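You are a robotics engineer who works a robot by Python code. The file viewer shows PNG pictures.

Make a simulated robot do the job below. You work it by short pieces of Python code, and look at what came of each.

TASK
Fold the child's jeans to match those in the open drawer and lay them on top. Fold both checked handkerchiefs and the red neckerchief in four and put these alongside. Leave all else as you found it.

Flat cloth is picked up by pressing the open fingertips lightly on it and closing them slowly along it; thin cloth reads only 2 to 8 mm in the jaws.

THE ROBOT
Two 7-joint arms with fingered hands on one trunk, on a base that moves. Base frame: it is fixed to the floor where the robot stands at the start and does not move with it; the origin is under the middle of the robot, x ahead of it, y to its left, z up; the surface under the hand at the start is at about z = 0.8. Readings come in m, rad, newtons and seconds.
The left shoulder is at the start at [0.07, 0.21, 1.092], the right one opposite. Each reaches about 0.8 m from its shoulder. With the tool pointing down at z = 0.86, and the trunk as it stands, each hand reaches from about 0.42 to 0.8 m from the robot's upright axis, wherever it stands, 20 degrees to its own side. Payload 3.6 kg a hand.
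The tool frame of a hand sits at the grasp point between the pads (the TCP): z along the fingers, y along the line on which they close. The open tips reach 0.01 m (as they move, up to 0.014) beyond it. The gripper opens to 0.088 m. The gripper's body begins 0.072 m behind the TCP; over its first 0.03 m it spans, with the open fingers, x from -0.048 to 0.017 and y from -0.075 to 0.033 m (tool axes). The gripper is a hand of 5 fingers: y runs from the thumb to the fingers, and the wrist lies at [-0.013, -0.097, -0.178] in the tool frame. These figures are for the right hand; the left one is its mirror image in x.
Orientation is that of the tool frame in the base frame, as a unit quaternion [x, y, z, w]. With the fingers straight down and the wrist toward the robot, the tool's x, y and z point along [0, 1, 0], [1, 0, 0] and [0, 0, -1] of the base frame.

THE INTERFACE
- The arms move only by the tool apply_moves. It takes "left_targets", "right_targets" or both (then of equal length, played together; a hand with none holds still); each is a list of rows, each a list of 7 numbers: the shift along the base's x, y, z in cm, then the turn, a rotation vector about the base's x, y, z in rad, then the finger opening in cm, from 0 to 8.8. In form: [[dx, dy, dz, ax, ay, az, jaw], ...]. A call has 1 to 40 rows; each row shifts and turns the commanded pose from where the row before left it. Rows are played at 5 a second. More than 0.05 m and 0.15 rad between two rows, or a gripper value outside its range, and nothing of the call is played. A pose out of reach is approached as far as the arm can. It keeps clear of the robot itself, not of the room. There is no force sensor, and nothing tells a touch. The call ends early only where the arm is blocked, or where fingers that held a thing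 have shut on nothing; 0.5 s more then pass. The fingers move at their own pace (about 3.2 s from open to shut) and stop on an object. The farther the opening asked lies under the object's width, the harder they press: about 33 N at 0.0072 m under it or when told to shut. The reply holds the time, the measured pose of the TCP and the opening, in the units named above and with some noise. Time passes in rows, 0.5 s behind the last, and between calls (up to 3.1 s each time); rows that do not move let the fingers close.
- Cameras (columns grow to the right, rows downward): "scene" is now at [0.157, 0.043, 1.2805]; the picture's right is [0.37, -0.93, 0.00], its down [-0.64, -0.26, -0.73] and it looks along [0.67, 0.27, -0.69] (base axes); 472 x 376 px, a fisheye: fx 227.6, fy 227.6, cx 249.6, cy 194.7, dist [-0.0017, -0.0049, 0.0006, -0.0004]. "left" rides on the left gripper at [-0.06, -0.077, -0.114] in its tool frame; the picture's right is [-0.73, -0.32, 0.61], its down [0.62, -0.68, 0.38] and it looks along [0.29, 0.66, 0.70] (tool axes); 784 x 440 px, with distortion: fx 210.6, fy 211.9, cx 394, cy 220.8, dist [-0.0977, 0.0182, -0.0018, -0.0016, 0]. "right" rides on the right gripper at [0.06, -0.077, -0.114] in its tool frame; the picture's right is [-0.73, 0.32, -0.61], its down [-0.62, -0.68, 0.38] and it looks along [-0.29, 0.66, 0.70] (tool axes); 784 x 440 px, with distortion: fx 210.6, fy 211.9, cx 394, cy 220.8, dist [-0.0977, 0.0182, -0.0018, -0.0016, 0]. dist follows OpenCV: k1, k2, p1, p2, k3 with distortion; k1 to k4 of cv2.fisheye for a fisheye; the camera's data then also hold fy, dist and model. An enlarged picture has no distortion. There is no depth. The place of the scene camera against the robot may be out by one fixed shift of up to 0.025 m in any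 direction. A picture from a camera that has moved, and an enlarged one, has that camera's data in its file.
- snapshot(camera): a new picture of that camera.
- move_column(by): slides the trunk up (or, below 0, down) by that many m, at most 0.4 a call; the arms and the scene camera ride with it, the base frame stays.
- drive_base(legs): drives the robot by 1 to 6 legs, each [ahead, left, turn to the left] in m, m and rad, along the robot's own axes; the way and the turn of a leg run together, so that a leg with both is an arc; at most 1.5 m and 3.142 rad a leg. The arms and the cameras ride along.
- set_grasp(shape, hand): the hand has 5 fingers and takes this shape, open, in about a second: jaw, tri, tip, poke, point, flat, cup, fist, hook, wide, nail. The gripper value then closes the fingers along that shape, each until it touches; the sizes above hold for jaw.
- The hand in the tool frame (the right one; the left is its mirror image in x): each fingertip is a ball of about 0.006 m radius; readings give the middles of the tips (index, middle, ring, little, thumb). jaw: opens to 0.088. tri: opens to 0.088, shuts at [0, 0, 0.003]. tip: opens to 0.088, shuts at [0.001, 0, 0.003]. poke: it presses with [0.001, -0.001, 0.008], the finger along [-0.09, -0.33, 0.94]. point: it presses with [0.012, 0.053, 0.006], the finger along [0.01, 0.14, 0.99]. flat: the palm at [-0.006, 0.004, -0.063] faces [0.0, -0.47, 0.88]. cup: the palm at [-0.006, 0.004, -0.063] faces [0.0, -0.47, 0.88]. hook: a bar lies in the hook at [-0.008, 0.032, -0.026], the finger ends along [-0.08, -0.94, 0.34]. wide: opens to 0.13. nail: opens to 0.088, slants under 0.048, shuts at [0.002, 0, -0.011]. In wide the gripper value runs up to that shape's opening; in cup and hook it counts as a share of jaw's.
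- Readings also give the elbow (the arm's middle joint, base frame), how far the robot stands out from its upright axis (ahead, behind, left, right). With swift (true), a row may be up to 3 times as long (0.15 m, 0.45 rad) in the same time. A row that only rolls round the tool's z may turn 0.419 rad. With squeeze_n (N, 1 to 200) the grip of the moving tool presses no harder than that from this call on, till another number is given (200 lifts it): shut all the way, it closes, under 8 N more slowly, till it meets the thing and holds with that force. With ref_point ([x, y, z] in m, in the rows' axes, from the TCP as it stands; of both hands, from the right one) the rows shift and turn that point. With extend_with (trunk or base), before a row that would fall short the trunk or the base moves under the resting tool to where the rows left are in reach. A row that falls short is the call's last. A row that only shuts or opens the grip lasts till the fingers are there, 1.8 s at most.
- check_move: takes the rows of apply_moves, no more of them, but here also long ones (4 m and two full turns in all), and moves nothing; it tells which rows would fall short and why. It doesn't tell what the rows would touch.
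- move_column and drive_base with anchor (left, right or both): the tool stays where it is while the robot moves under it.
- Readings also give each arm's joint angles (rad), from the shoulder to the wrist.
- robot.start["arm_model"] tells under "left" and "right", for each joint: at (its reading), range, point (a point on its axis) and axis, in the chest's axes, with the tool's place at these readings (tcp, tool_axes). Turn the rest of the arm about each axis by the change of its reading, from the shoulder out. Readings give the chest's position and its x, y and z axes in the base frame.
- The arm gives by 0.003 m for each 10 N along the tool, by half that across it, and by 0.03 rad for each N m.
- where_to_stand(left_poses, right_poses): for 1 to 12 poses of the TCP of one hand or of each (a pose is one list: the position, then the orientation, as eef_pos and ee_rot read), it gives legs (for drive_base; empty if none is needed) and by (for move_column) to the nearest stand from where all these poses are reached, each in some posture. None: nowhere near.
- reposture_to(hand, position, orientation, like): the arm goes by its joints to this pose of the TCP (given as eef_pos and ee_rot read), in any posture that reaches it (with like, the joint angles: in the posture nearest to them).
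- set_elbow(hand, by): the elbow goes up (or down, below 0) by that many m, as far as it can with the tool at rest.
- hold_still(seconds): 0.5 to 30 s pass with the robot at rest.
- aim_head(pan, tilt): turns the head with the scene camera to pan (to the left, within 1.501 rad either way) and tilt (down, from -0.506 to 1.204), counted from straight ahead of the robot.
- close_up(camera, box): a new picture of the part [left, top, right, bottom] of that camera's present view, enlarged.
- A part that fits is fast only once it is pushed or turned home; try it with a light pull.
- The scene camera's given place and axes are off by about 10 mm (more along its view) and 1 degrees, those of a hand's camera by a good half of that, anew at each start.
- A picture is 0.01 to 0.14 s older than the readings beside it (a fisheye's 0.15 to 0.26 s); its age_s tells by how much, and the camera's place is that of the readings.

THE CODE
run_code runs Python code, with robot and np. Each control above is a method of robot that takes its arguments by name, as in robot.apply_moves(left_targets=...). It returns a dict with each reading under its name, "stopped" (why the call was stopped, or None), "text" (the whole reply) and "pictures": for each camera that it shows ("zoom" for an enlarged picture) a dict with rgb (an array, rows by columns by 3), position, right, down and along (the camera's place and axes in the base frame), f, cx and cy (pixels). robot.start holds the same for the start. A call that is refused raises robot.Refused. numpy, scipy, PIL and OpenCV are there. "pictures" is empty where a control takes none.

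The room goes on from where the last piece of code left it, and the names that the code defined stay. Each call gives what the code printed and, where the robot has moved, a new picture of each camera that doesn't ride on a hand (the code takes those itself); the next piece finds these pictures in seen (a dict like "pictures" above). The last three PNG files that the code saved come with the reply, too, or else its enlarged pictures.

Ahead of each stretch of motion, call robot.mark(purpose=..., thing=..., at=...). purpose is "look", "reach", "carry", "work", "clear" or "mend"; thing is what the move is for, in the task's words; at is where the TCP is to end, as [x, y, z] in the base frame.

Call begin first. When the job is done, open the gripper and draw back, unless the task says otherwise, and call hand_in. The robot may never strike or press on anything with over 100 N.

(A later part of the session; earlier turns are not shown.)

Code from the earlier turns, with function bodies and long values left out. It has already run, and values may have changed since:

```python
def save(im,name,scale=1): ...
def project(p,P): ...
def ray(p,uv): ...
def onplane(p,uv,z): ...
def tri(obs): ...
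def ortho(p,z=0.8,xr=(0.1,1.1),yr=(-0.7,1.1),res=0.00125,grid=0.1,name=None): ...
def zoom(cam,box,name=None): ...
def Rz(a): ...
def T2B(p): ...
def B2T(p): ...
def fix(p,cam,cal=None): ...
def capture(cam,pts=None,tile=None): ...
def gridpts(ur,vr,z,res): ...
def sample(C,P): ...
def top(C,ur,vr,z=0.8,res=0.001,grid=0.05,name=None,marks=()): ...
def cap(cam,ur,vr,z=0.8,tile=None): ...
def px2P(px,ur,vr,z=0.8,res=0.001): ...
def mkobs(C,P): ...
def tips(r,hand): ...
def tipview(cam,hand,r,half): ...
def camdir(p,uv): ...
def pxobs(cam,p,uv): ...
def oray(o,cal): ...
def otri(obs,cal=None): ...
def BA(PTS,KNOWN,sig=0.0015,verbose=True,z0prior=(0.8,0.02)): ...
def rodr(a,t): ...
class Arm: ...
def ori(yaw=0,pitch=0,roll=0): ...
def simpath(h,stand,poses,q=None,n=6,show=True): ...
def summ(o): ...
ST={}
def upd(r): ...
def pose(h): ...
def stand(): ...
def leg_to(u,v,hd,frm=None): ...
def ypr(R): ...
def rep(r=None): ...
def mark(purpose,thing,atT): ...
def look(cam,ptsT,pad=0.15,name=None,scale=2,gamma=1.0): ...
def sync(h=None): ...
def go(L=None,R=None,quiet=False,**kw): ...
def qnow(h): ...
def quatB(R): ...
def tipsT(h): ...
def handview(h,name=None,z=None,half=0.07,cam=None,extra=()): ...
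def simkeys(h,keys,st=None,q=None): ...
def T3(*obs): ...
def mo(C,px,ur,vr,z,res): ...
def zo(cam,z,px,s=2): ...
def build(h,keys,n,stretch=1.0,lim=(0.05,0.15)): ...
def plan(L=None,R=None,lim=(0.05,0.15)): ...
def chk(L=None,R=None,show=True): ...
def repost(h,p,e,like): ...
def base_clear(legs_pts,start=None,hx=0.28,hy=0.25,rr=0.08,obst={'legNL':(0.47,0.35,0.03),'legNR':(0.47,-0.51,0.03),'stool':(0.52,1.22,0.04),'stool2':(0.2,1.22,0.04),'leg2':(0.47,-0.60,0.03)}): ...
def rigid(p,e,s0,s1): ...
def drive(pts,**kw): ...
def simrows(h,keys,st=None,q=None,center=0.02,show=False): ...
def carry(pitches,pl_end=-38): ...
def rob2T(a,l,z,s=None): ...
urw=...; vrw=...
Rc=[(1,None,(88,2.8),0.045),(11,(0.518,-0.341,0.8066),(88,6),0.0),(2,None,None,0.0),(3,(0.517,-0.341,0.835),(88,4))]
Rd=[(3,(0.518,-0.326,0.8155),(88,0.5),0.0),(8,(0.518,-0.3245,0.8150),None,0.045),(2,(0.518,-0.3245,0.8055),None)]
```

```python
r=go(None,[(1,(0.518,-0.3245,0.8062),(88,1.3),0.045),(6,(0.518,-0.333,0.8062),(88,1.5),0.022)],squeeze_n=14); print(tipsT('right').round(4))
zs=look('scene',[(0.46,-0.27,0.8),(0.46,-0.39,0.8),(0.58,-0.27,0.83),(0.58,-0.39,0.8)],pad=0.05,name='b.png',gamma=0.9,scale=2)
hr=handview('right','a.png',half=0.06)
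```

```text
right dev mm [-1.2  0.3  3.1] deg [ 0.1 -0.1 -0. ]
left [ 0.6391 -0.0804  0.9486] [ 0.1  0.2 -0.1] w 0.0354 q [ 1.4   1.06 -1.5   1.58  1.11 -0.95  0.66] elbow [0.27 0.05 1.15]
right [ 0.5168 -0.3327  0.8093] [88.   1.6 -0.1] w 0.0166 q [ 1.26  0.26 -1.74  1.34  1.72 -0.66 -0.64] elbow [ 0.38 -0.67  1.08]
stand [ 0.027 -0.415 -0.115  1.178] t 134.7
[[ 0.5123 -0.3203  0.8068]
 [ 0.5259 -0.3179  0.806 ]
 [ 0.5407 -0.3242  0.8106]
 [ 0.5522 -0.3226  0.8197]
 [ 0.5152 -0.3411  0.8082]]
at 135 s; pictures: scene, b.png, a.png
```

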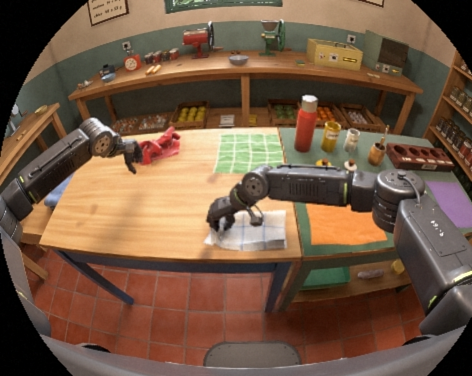

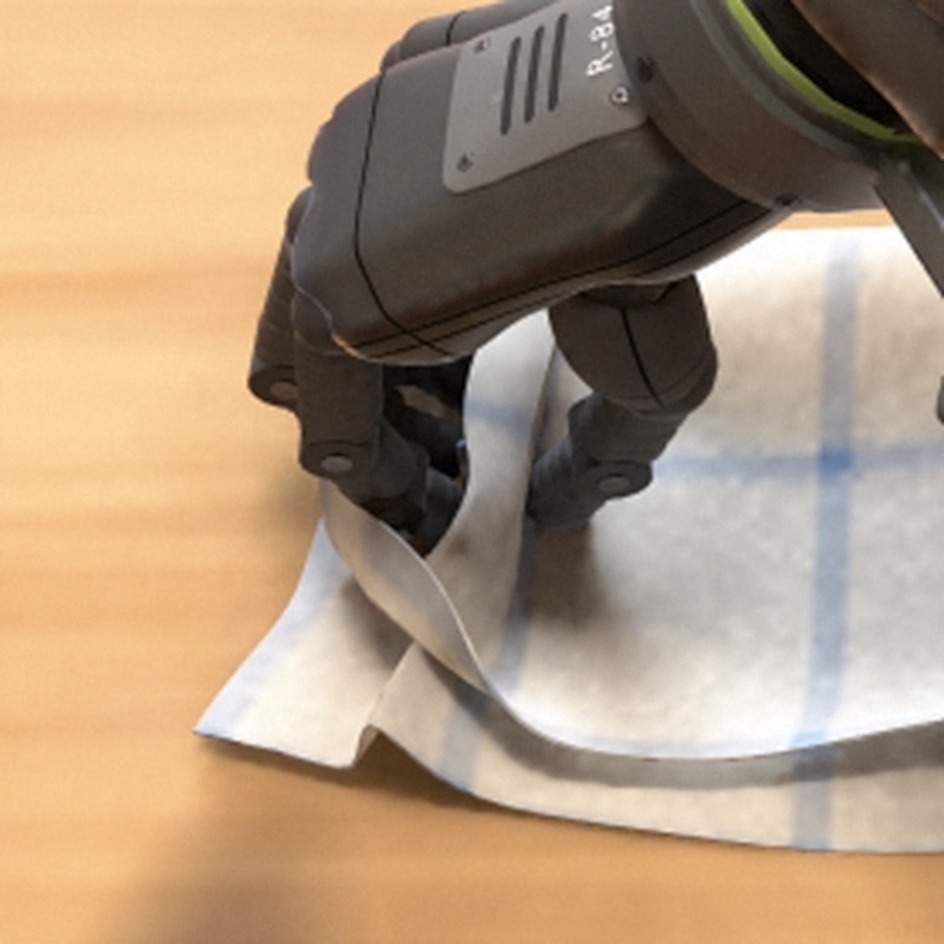

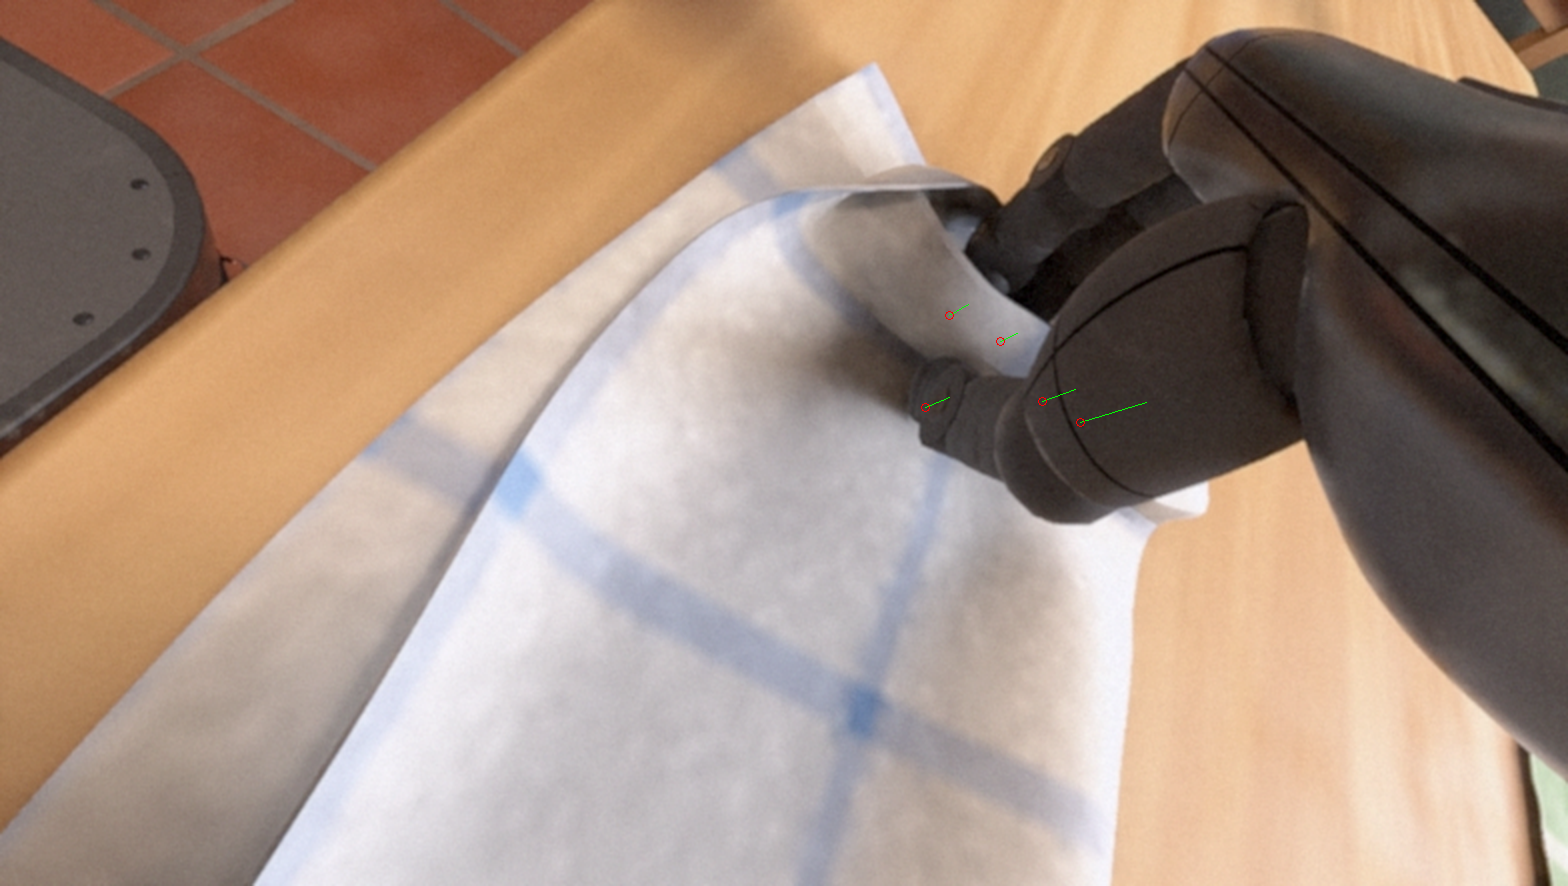

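```python
mark('work',"white checked handkerchief",(0.506,-0.47,0.824))
r=go(None,[(4,(0.518,-0.336,0.8068),(88,1.5),0.0),(1,None,None,0.0),(3,(0.516,-0.352,0.842),(88,4))],squeeze_n=8)
C=cap('scene',urw,vrw,tile=(70,70)); top(C,urw,vrw,z=0.804,res=0.0004,grid=0.02,name='c.png')
hr=handview('right','a.png',half=0.07)
```

```text
right dev mm [-1.4 -1.  -0.2] deg [ 0.2 -0.   0. ]
left [ 0.6396 -0.0804  0.9483] [ 0.1  0.2 -0.1] w 0.0354 q [ 1.4   1.06 -1.5   1.58  1.11 -0.95  0.66] elbow [0.27 0.05 1.15]
right [ 0.5146 -0.353   0.8418] [88.   4.2 -0. ] w 0.0068 q [ 1.31  0.37 -1.73  1.47  1.76 -0.66 -0.63] elbow [ 0.38 -0.71  1.1 ]
stand [ 0.027 -0.415 -0.115  1.178] t 136.9
at 137 s; pictures: scene, c.png, a.png
```

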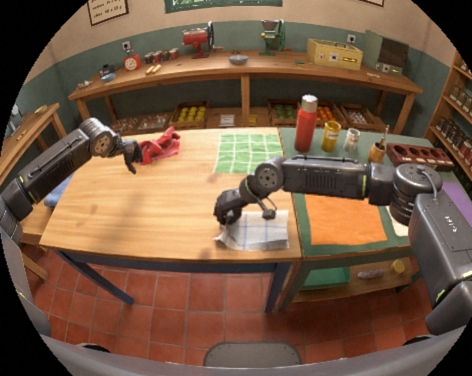

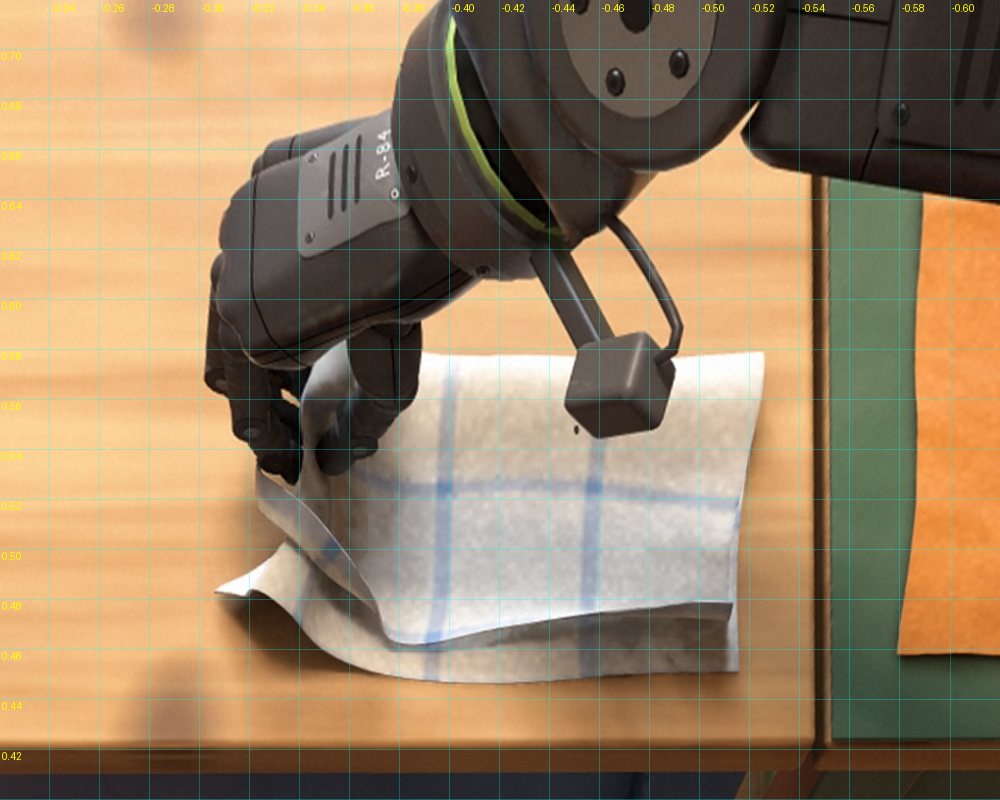

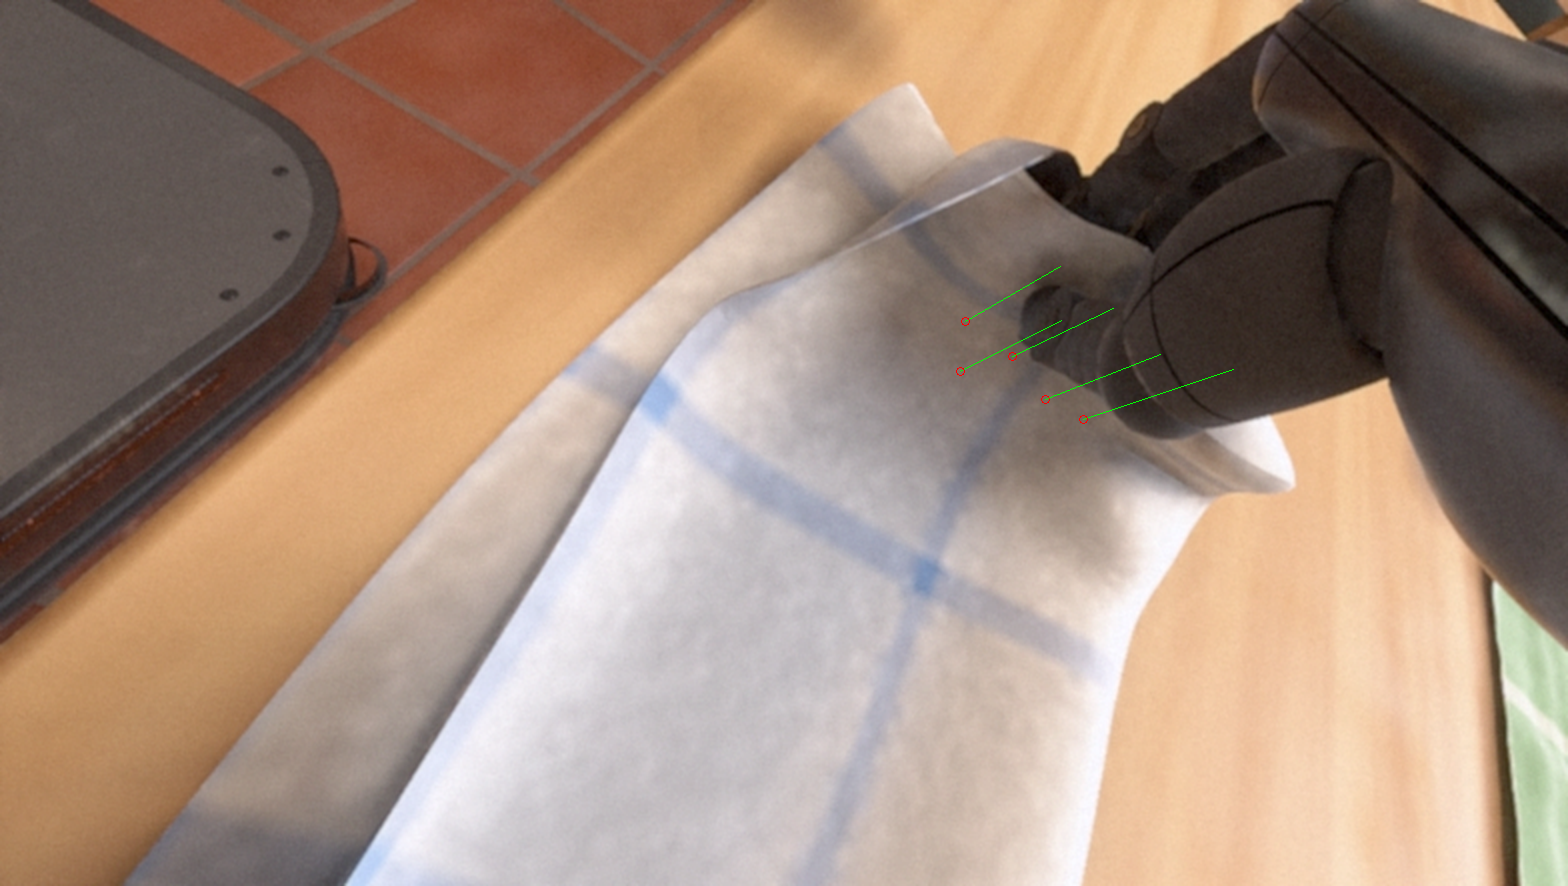

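```python
def from_fingers(p,e,w): return np.array(p)-ori(*e)@np.array([0,w/2+0.006,0.0032])
def from_thumb(p,e,w): return np.array(p)-ori(*e)@np.array([0,-w/2-0.006,0.002])
Rf=[(2,(0.515,-0.378,0.861),(89,12)),(3,(0.515,-0.425,0.858),(90,26)),(3,(0.515,-0.456,0.824),(90,36))]
if chk(None,Rf):
    r=go(None,Rf)
    C=cap('scene',urw,vrw,tile=(70,70)); top(C,urw,vrw,z=0.806,res=0.0004,grid=0.02,name='c.png')
    hr=handview('right','a.png',half=0.07)
```

```text
check (8 rows): every row is in reach
right dev mm [-1.9 -0.8 -0.4] deg [ 0.2 -0.1 -0.2]
left [ 0.6395 -0.0809  0.9486] [ 0.1  0.2 -0.1] w 0.0354 q [ 1.4   1.06 -1.5   1.58  1.11 -0.95  0.66] elbow [0.27 0.05 1.15]
right [ 0.5131 -0.4568  0.8236] [89.9 36.2 -0.1] w 0.0065 q [ 0.78  0.65 -1.18  1.35  2.4  -0.89 -1.67] elbow [ 0.29 -0.79  1.  ]
stand [ 0.027 -0.415 -0.115  1.177] t 139.0
at 139 s; pictures: scene, c.png, a.png
```

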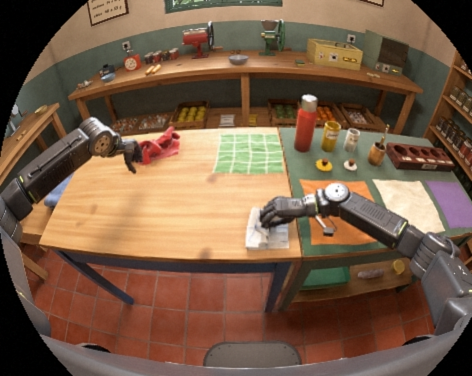

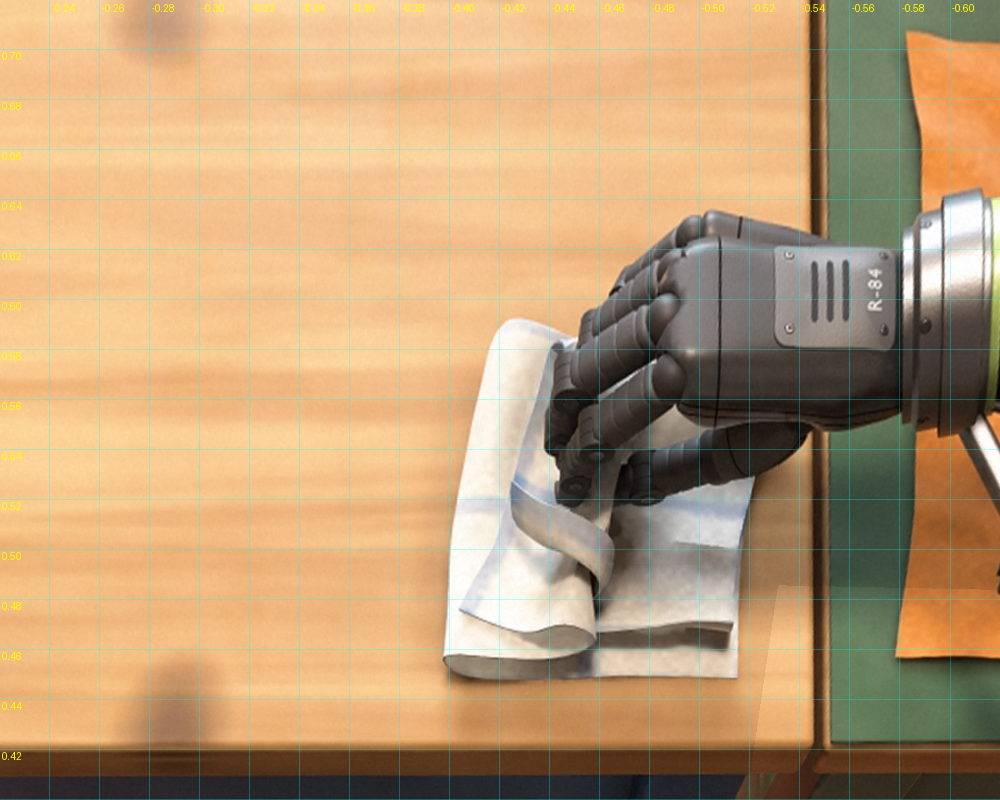

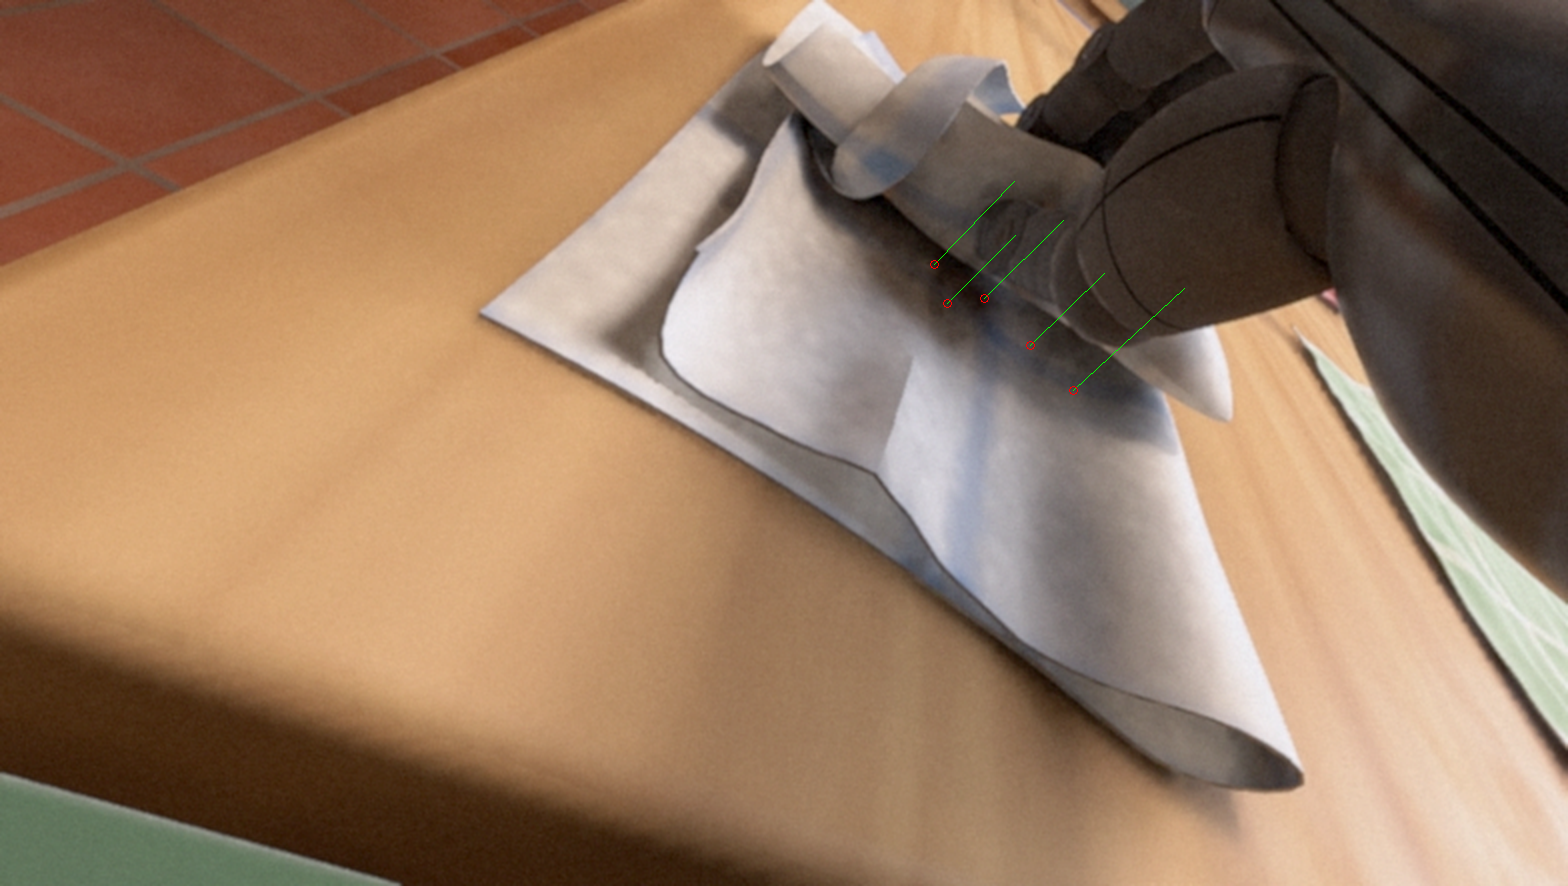

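```python
mark('clear',"white checked handkerchief",(0.515,-0.44,0.86))
e=(90,20)
Ro=[(6,(0.515,-0.462,0.829),(90,28),0.03),(4,(0.515,-0.455,0.868),(90,5),0.05)]
if chk(None,Ro):
    r=go(None,Ro)
    C=cap('scene',urw,vrw,tile=(70,70)); top(C,urw,vrw,z=0.806,res=0.0004,grid=0.02,name='c.png')
    hr=handview('right','a.png',half=0.08)
```

```text
check (10 rows): every row is in reach
right dev mm [-2.  -0.2 -0.2] deg [ 0.2  0.1 -0.2]
left [ 0.6395 -0.0808  0.9484] [ 0.1  0.2 -0.1] w 0.0354 q [ 1.4   1.06 -1.5   1.58  1.11 -0.95  0.66] elbow [0.27 0.05 1.15]
right [ 0.513  -0.4552  0.8678] [89.7  5.2  0.1] w 0.0486 q [ 1.26  0.66 -1.59  1.63  1.85 -0.81 -0.84] elbow [ 0.34 -0.79  1.1 ]
stand [ 0.027 -0.415 -0.115  1.178] t 142.2
at 142 s; pictures: scene, c.png, a.png
```

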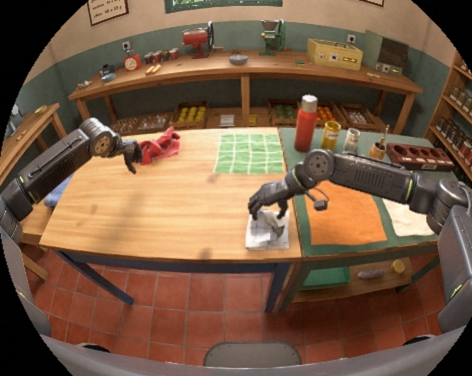

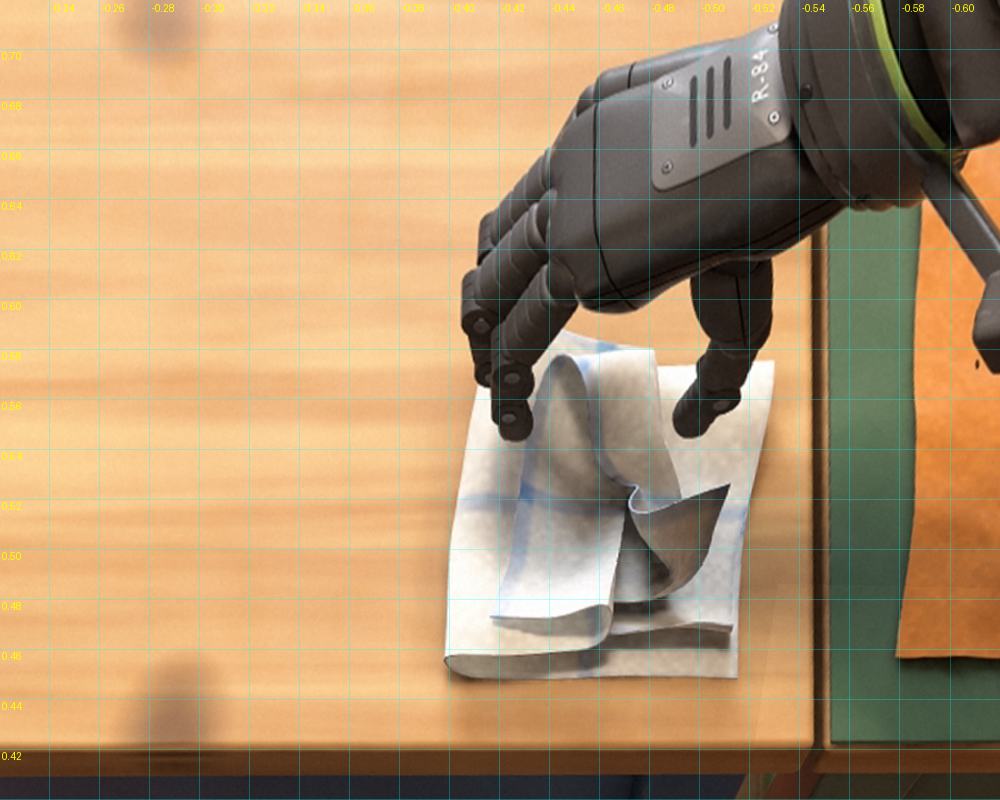

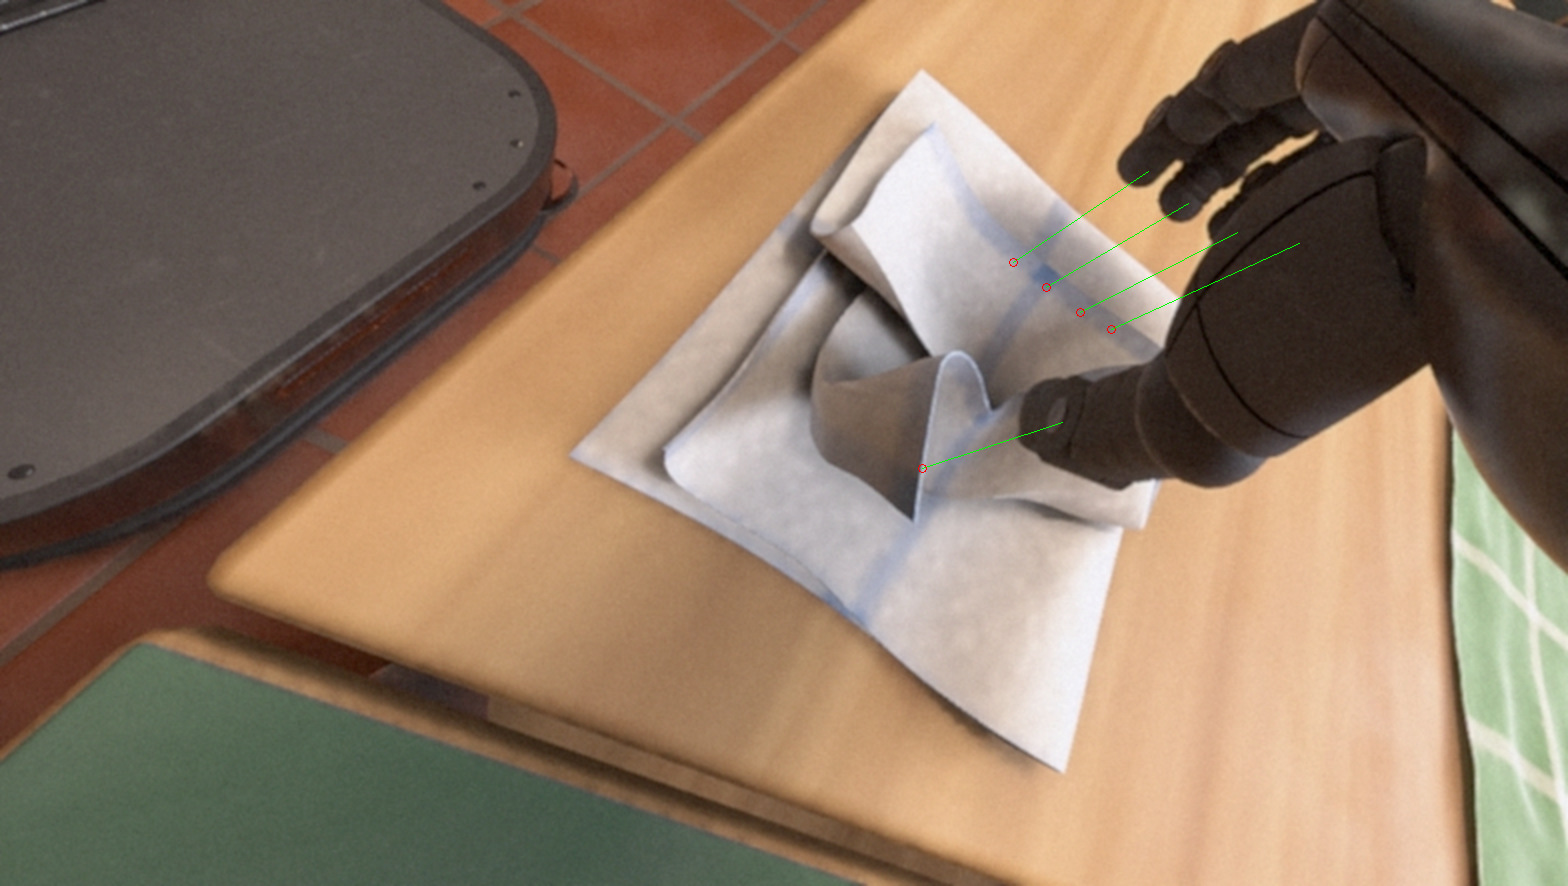

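```python
zs=look('scene',[(0.44,-0.385,0.8),(0.44,-0.53,0.8),(0.59,-0.385,0.83),(0.59,-0.53,0.83)],pad=0.03,name='b.png',gamma=1.2,scale=2.5)
zr=look('right',[(0.44,-0.385,0.8),(0.44,-0.53,0.8),(0.59,-0.385,0.83),(0.59,-0.53,0.8)],pad=0.0,name='a.png',gamma=1.1)
Cs=C
hrz=hr
for nm,a,b in (('flap near corner',(490,617),(935,125)),('flap edge stripe',(526,492),(1043,275)),('3rd corner',(730,484),(914,520)),('3rd loop top',(632,488),(957,352)),('near crease',(612,625),(815,232)),('2nd corner',(733,626),(665,455)),('fold near',(443,658),(921,70)),('far ridge',(654,349),(1143,529))):
    print(nm,T3(mo(Cs,a,urw,vrw,0.806,0.0004),zo('right',hrz,b)))
```

```text
flap near corner (array([ 0.464, -0.416,  0.821]), array([0.7, 0.7]))
flap edge stripe (array([ 0.515, -0.431,  0.815]), array([1.7, 1.7]))
3rd corner (array([ 0.504, -0.506,  0.84 ]), array([0.6, 0.6]))
3rd loop top (array([ 0.5  , -0.471,  0.836]), array([4.6, 4.6]))
near crease (array([ 0.458, -0.463,  0.826]), array([1., 1.]))
2nd corner (array([ 0.463, -0.511,  0.818]), array([0.1, 0.1]))
fold near (array([ 0.451, -0.398,  0.815]), array([0.9, 0.9]))
far ridge (array([ 0.567, -0.479,  0.822]), array([1.2, 1.2]))
at 142 s; pictures: b.png, a.png
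```

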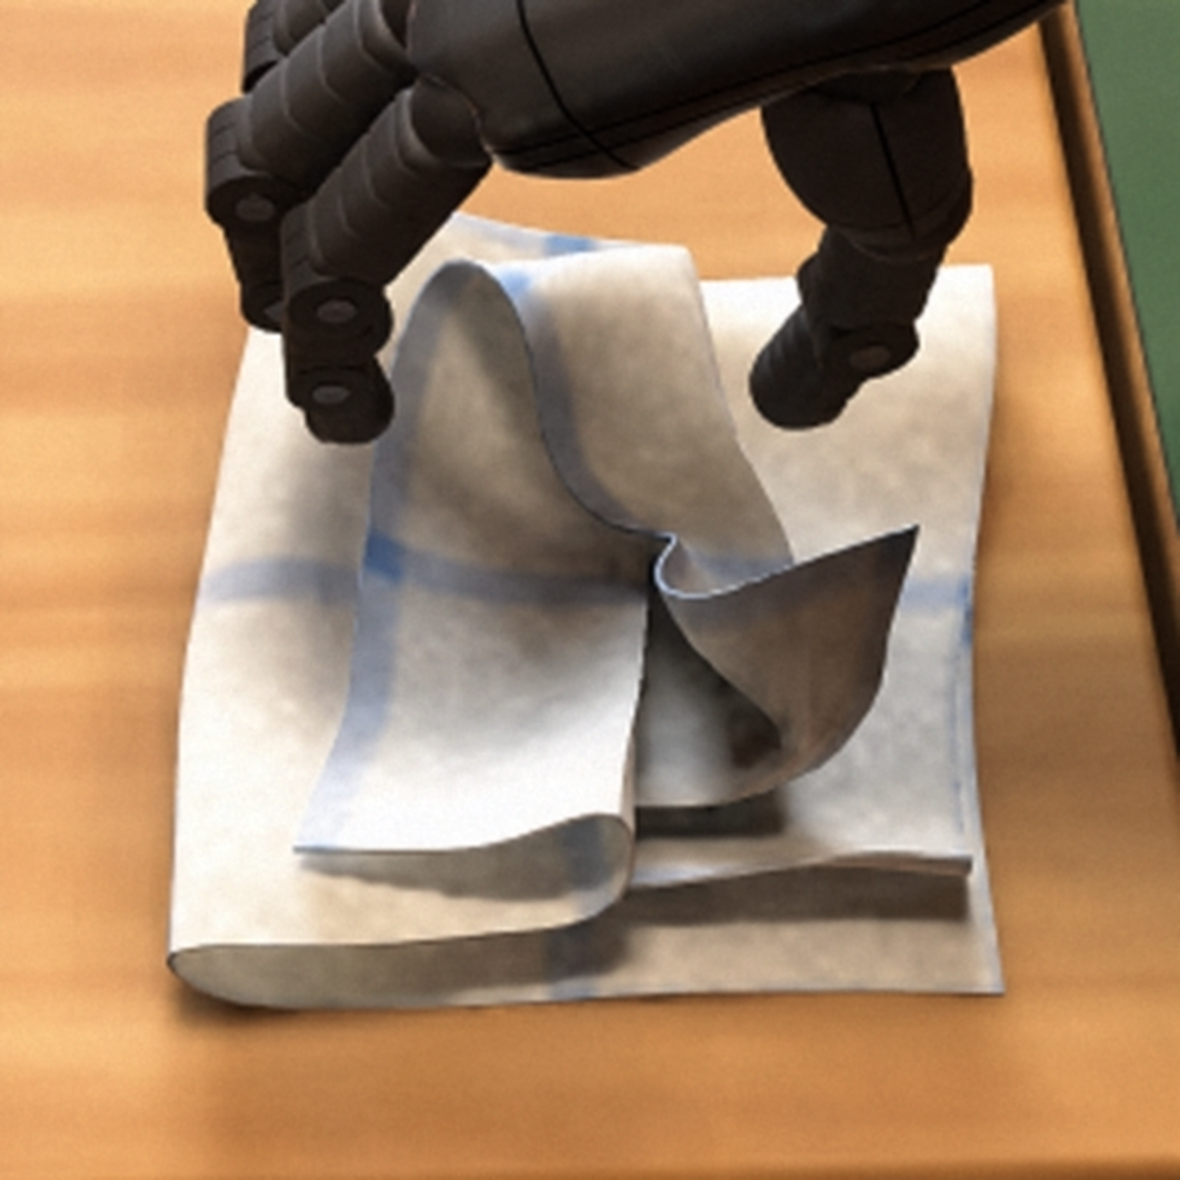

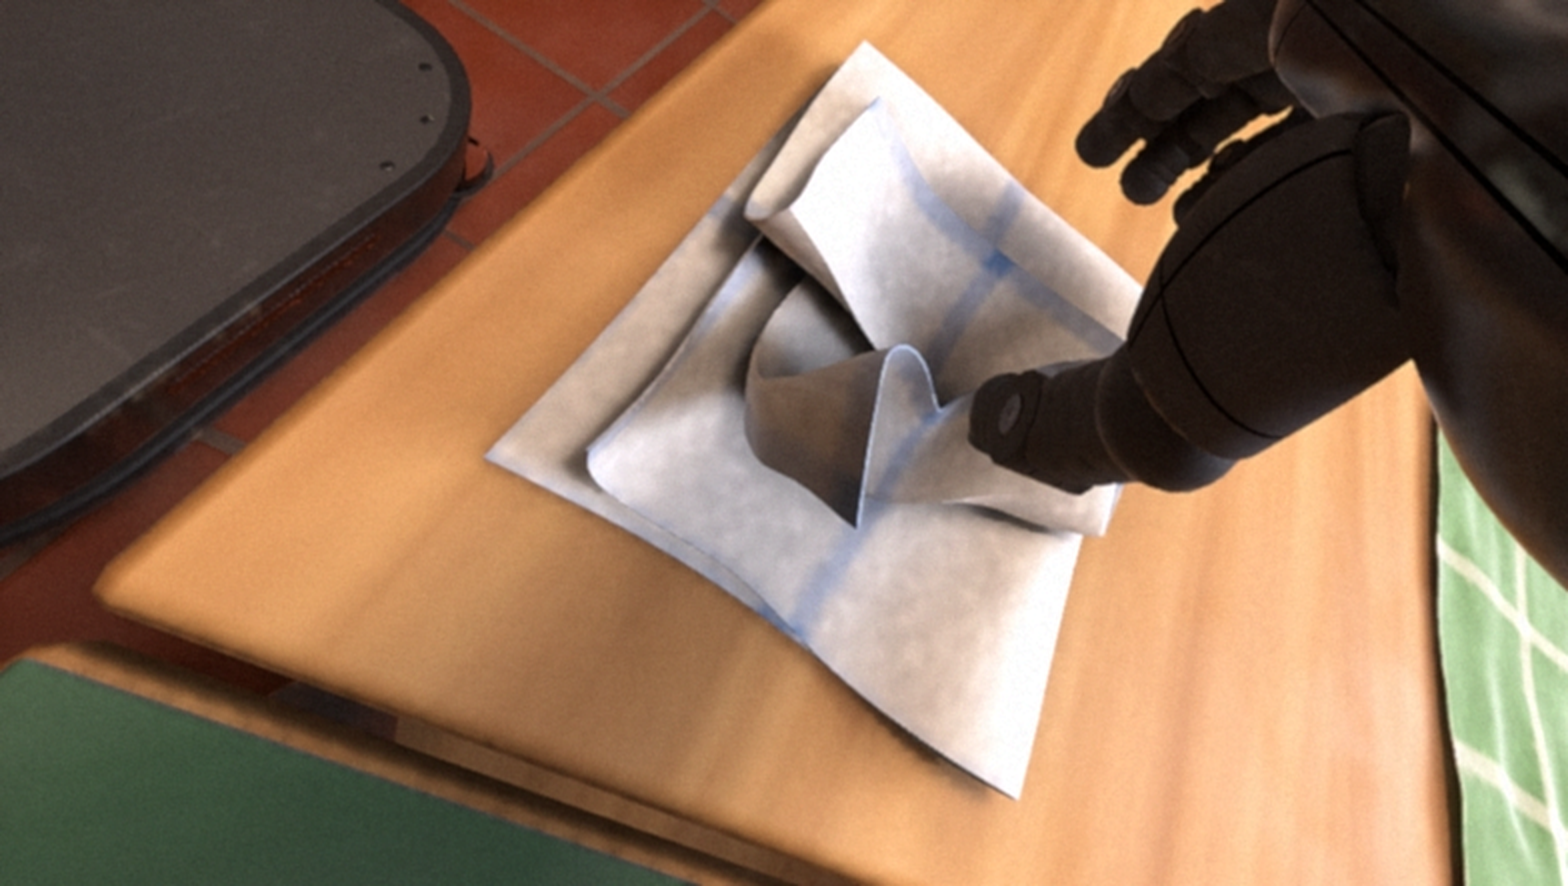

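```python
mark('mend',"white checked handkerchief",(0.495,-0.43,0.815))
e=(90,17); p=from_thumb((0.497,-0.453,0.8075),e,0.036)
Rd=[(4,p+[0,0.004,0.02],e,0.036),(3,p,e)]
if chk(None,Rd):
    r=go(None,Rd); print(tipsT('right').round(4))
    zs=look('scene',[(0.44,-0.385,0.8),(0.44,-0.53,0.8),(0.59,-0.385,0.83),(0.59,-0.53,0.83)],pad=0.03,name='b.png',gamma=1.0,scale=2.5)
    hr=handview('right','a.png',half=0.05)
```

```text
check (7 rows): every row is in reach
right dev mm [-1.6 -0.2  2.2] deg [ 0.1 -0.  -0. ]
left [ 0.6392 -0.0809  0.9486] [ 0.1  0.2 -0.1] w 0.0354 q [ 1.4   1.06 -1.5   1.58  1.11 -0.95  0.66] elbow [0.27 0.05 1.15]
right [ 0.4954 -0.4309  0.8186] [90.  17.1 -0. ] w 0.0356 q [ 1.03  0.65 -1.5   1.56  2.01 -0.67 -1.15] elbow [ 0.32 -0.79  1.05]
stand [ 0.027 -0.415 -0.115  1.178] t 144.2
[[ 0.4909 -0.4088  0.8226]
 [ 0.505  -0.4073  0.8228]
 [ 0.5184 -0.4071  0.8266]
 [ 0.5306 -0.4081  0.8373]
 [ 0.4953 -0.452   0.8093]]
at 144 s; pictures: scene, b.png, a.png
```

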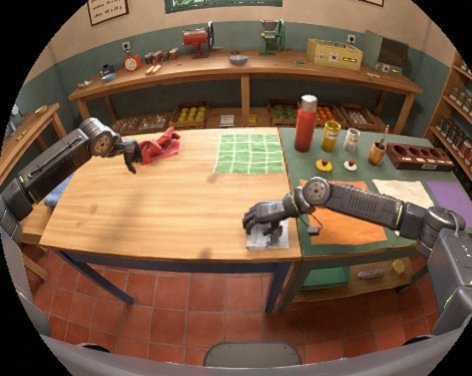

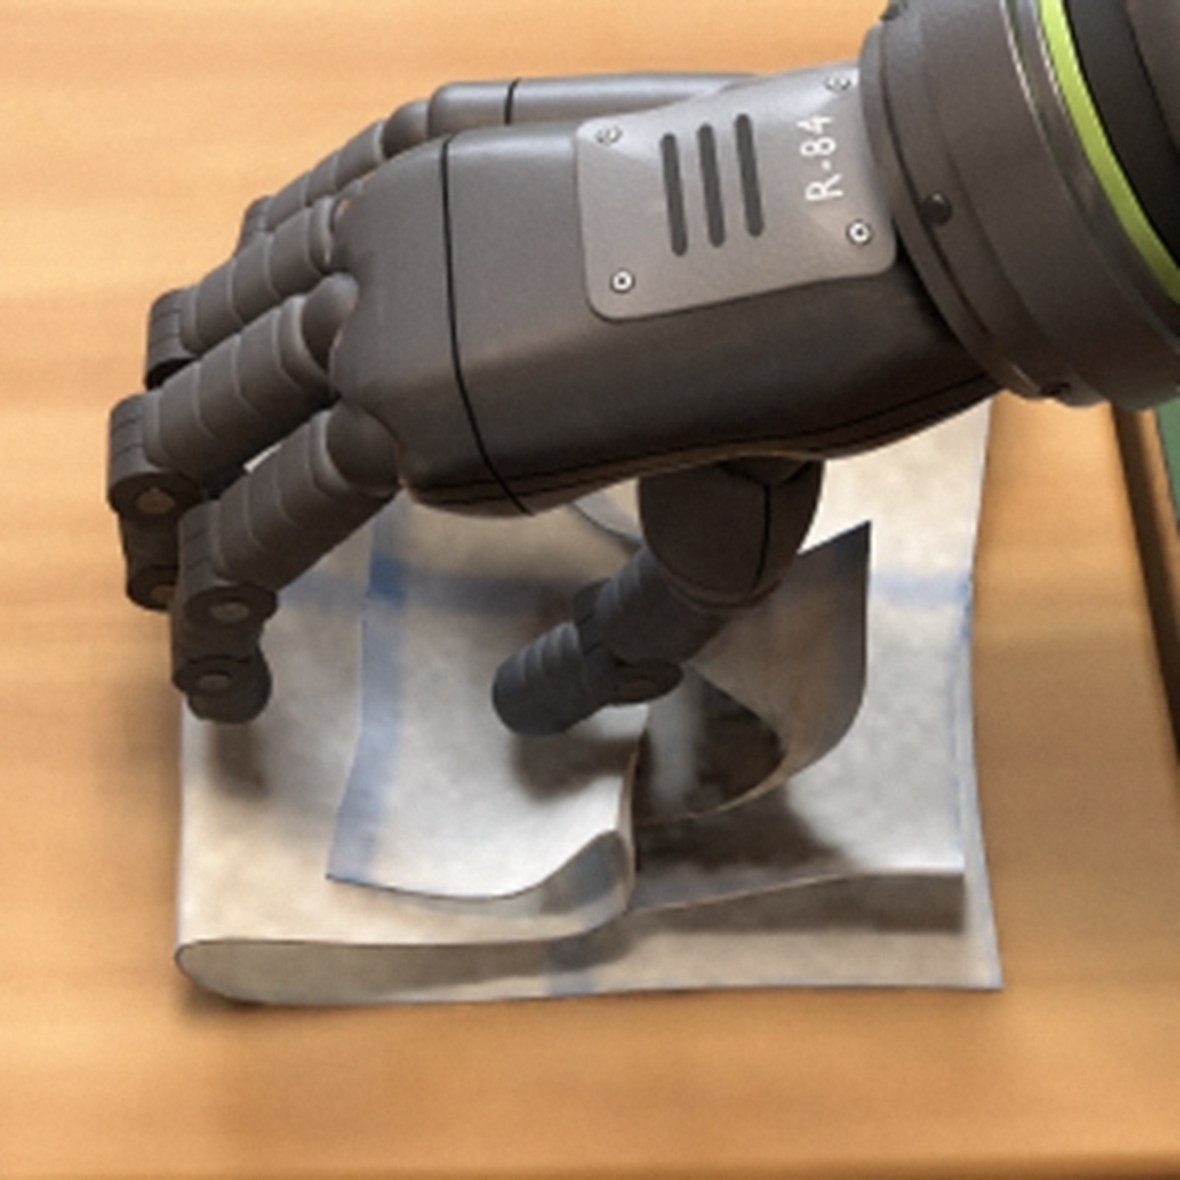

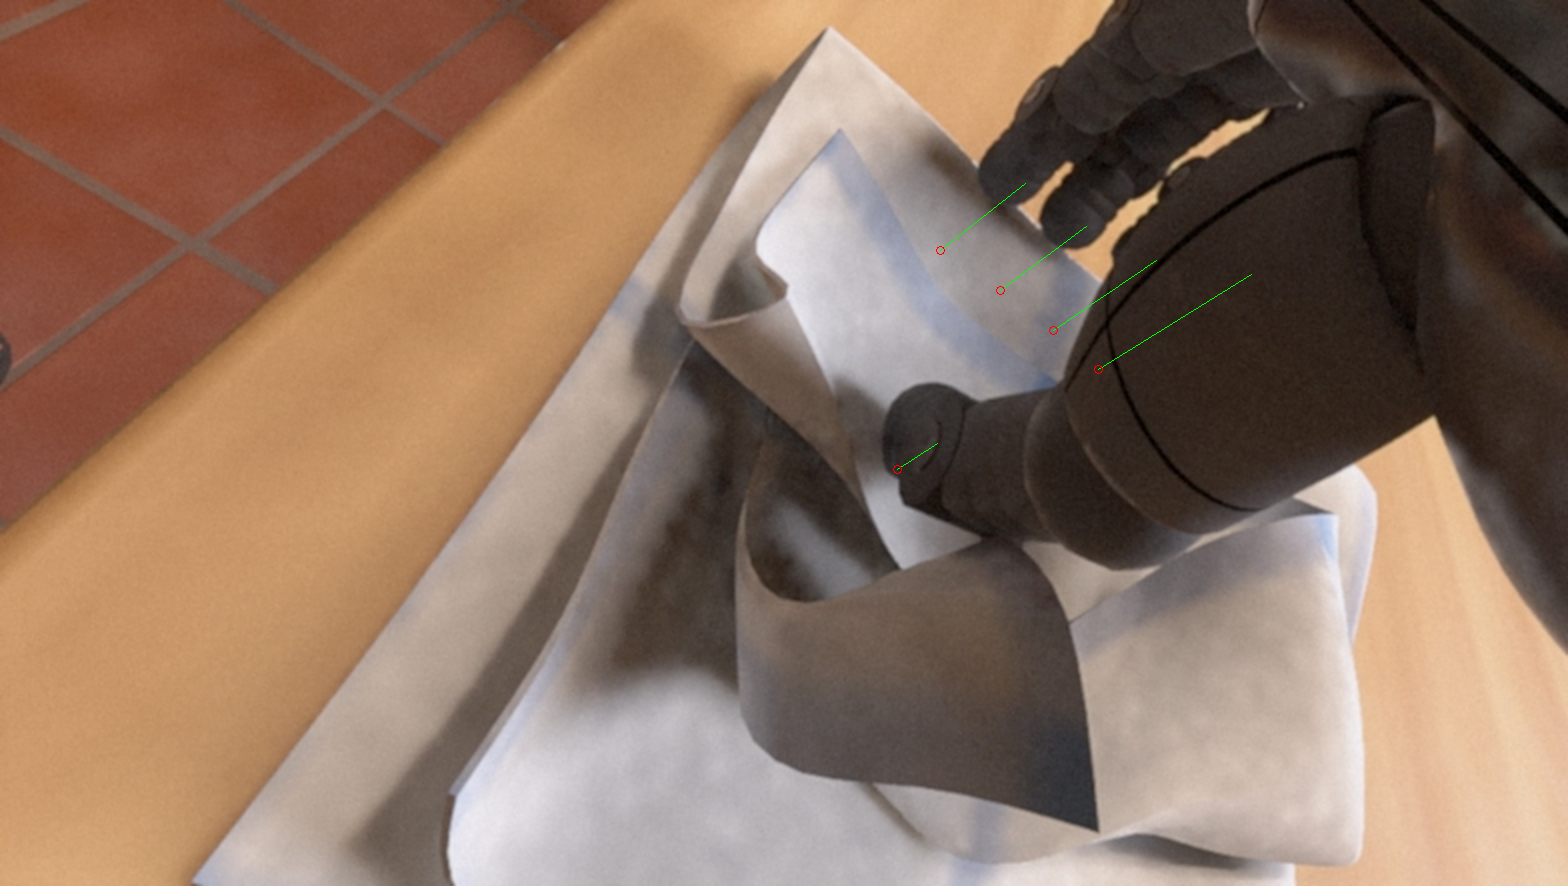

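```python
rep()
print(tipsT('right'))
```

```text
left [ 0.6392 -0.0809  0.9486] [ 0.1  0.2 -0.1] w 0.0354 q [ 1.4   1.06 -1.5   1.58  1.11 -0.95  0.66] elbow [0.27 0.05 1.15]
right [ 0.4954 -0.4309  0.8186] [90.  17.1 -0. ] w 0.0356 q [ 1.03  0.65 -1.5   1.56  2.01 -0.67 -1.15] elbow [ 0.32 -0.79  1.05]
stand [ 0.027 -0.415 -0.115  1.178] t 144.2
[[ 0.49092147 -0.4087734   0.8225881 ]
 [ 0.50502259 -0.40726325  0.82275517]
 [ 0.51841956 -0.40709298  0.82658951]
 [ 0.53060988 -0.40809515  0.83728164]
 [ 0.49529685 -0.45196962  0.80927109]]
at 144 s; pictures: none, as the robot has not moved
```

```python
pts=[(0.43,-0.55,0.8),(0.43,-0.36,0.8),(0.6,-0.55,0.8),(0.6,-0.36,0.8),(0.5,-0.45,0.86)]
zs=look('scene',pts,name='a.png',scale=2)
zl=look('left',pts,name='b.png',scale=2)
zr=handview('right','c.png',half=0.09)
print(zs['rgb'].shape,zl['rgb'].shape,zr['rgb'].shape)
```

```text
(472, 472, 3) (443, 784, 3) (443, 784, 3)
at 144 s; pictures: a.png, b.png, c.png
```

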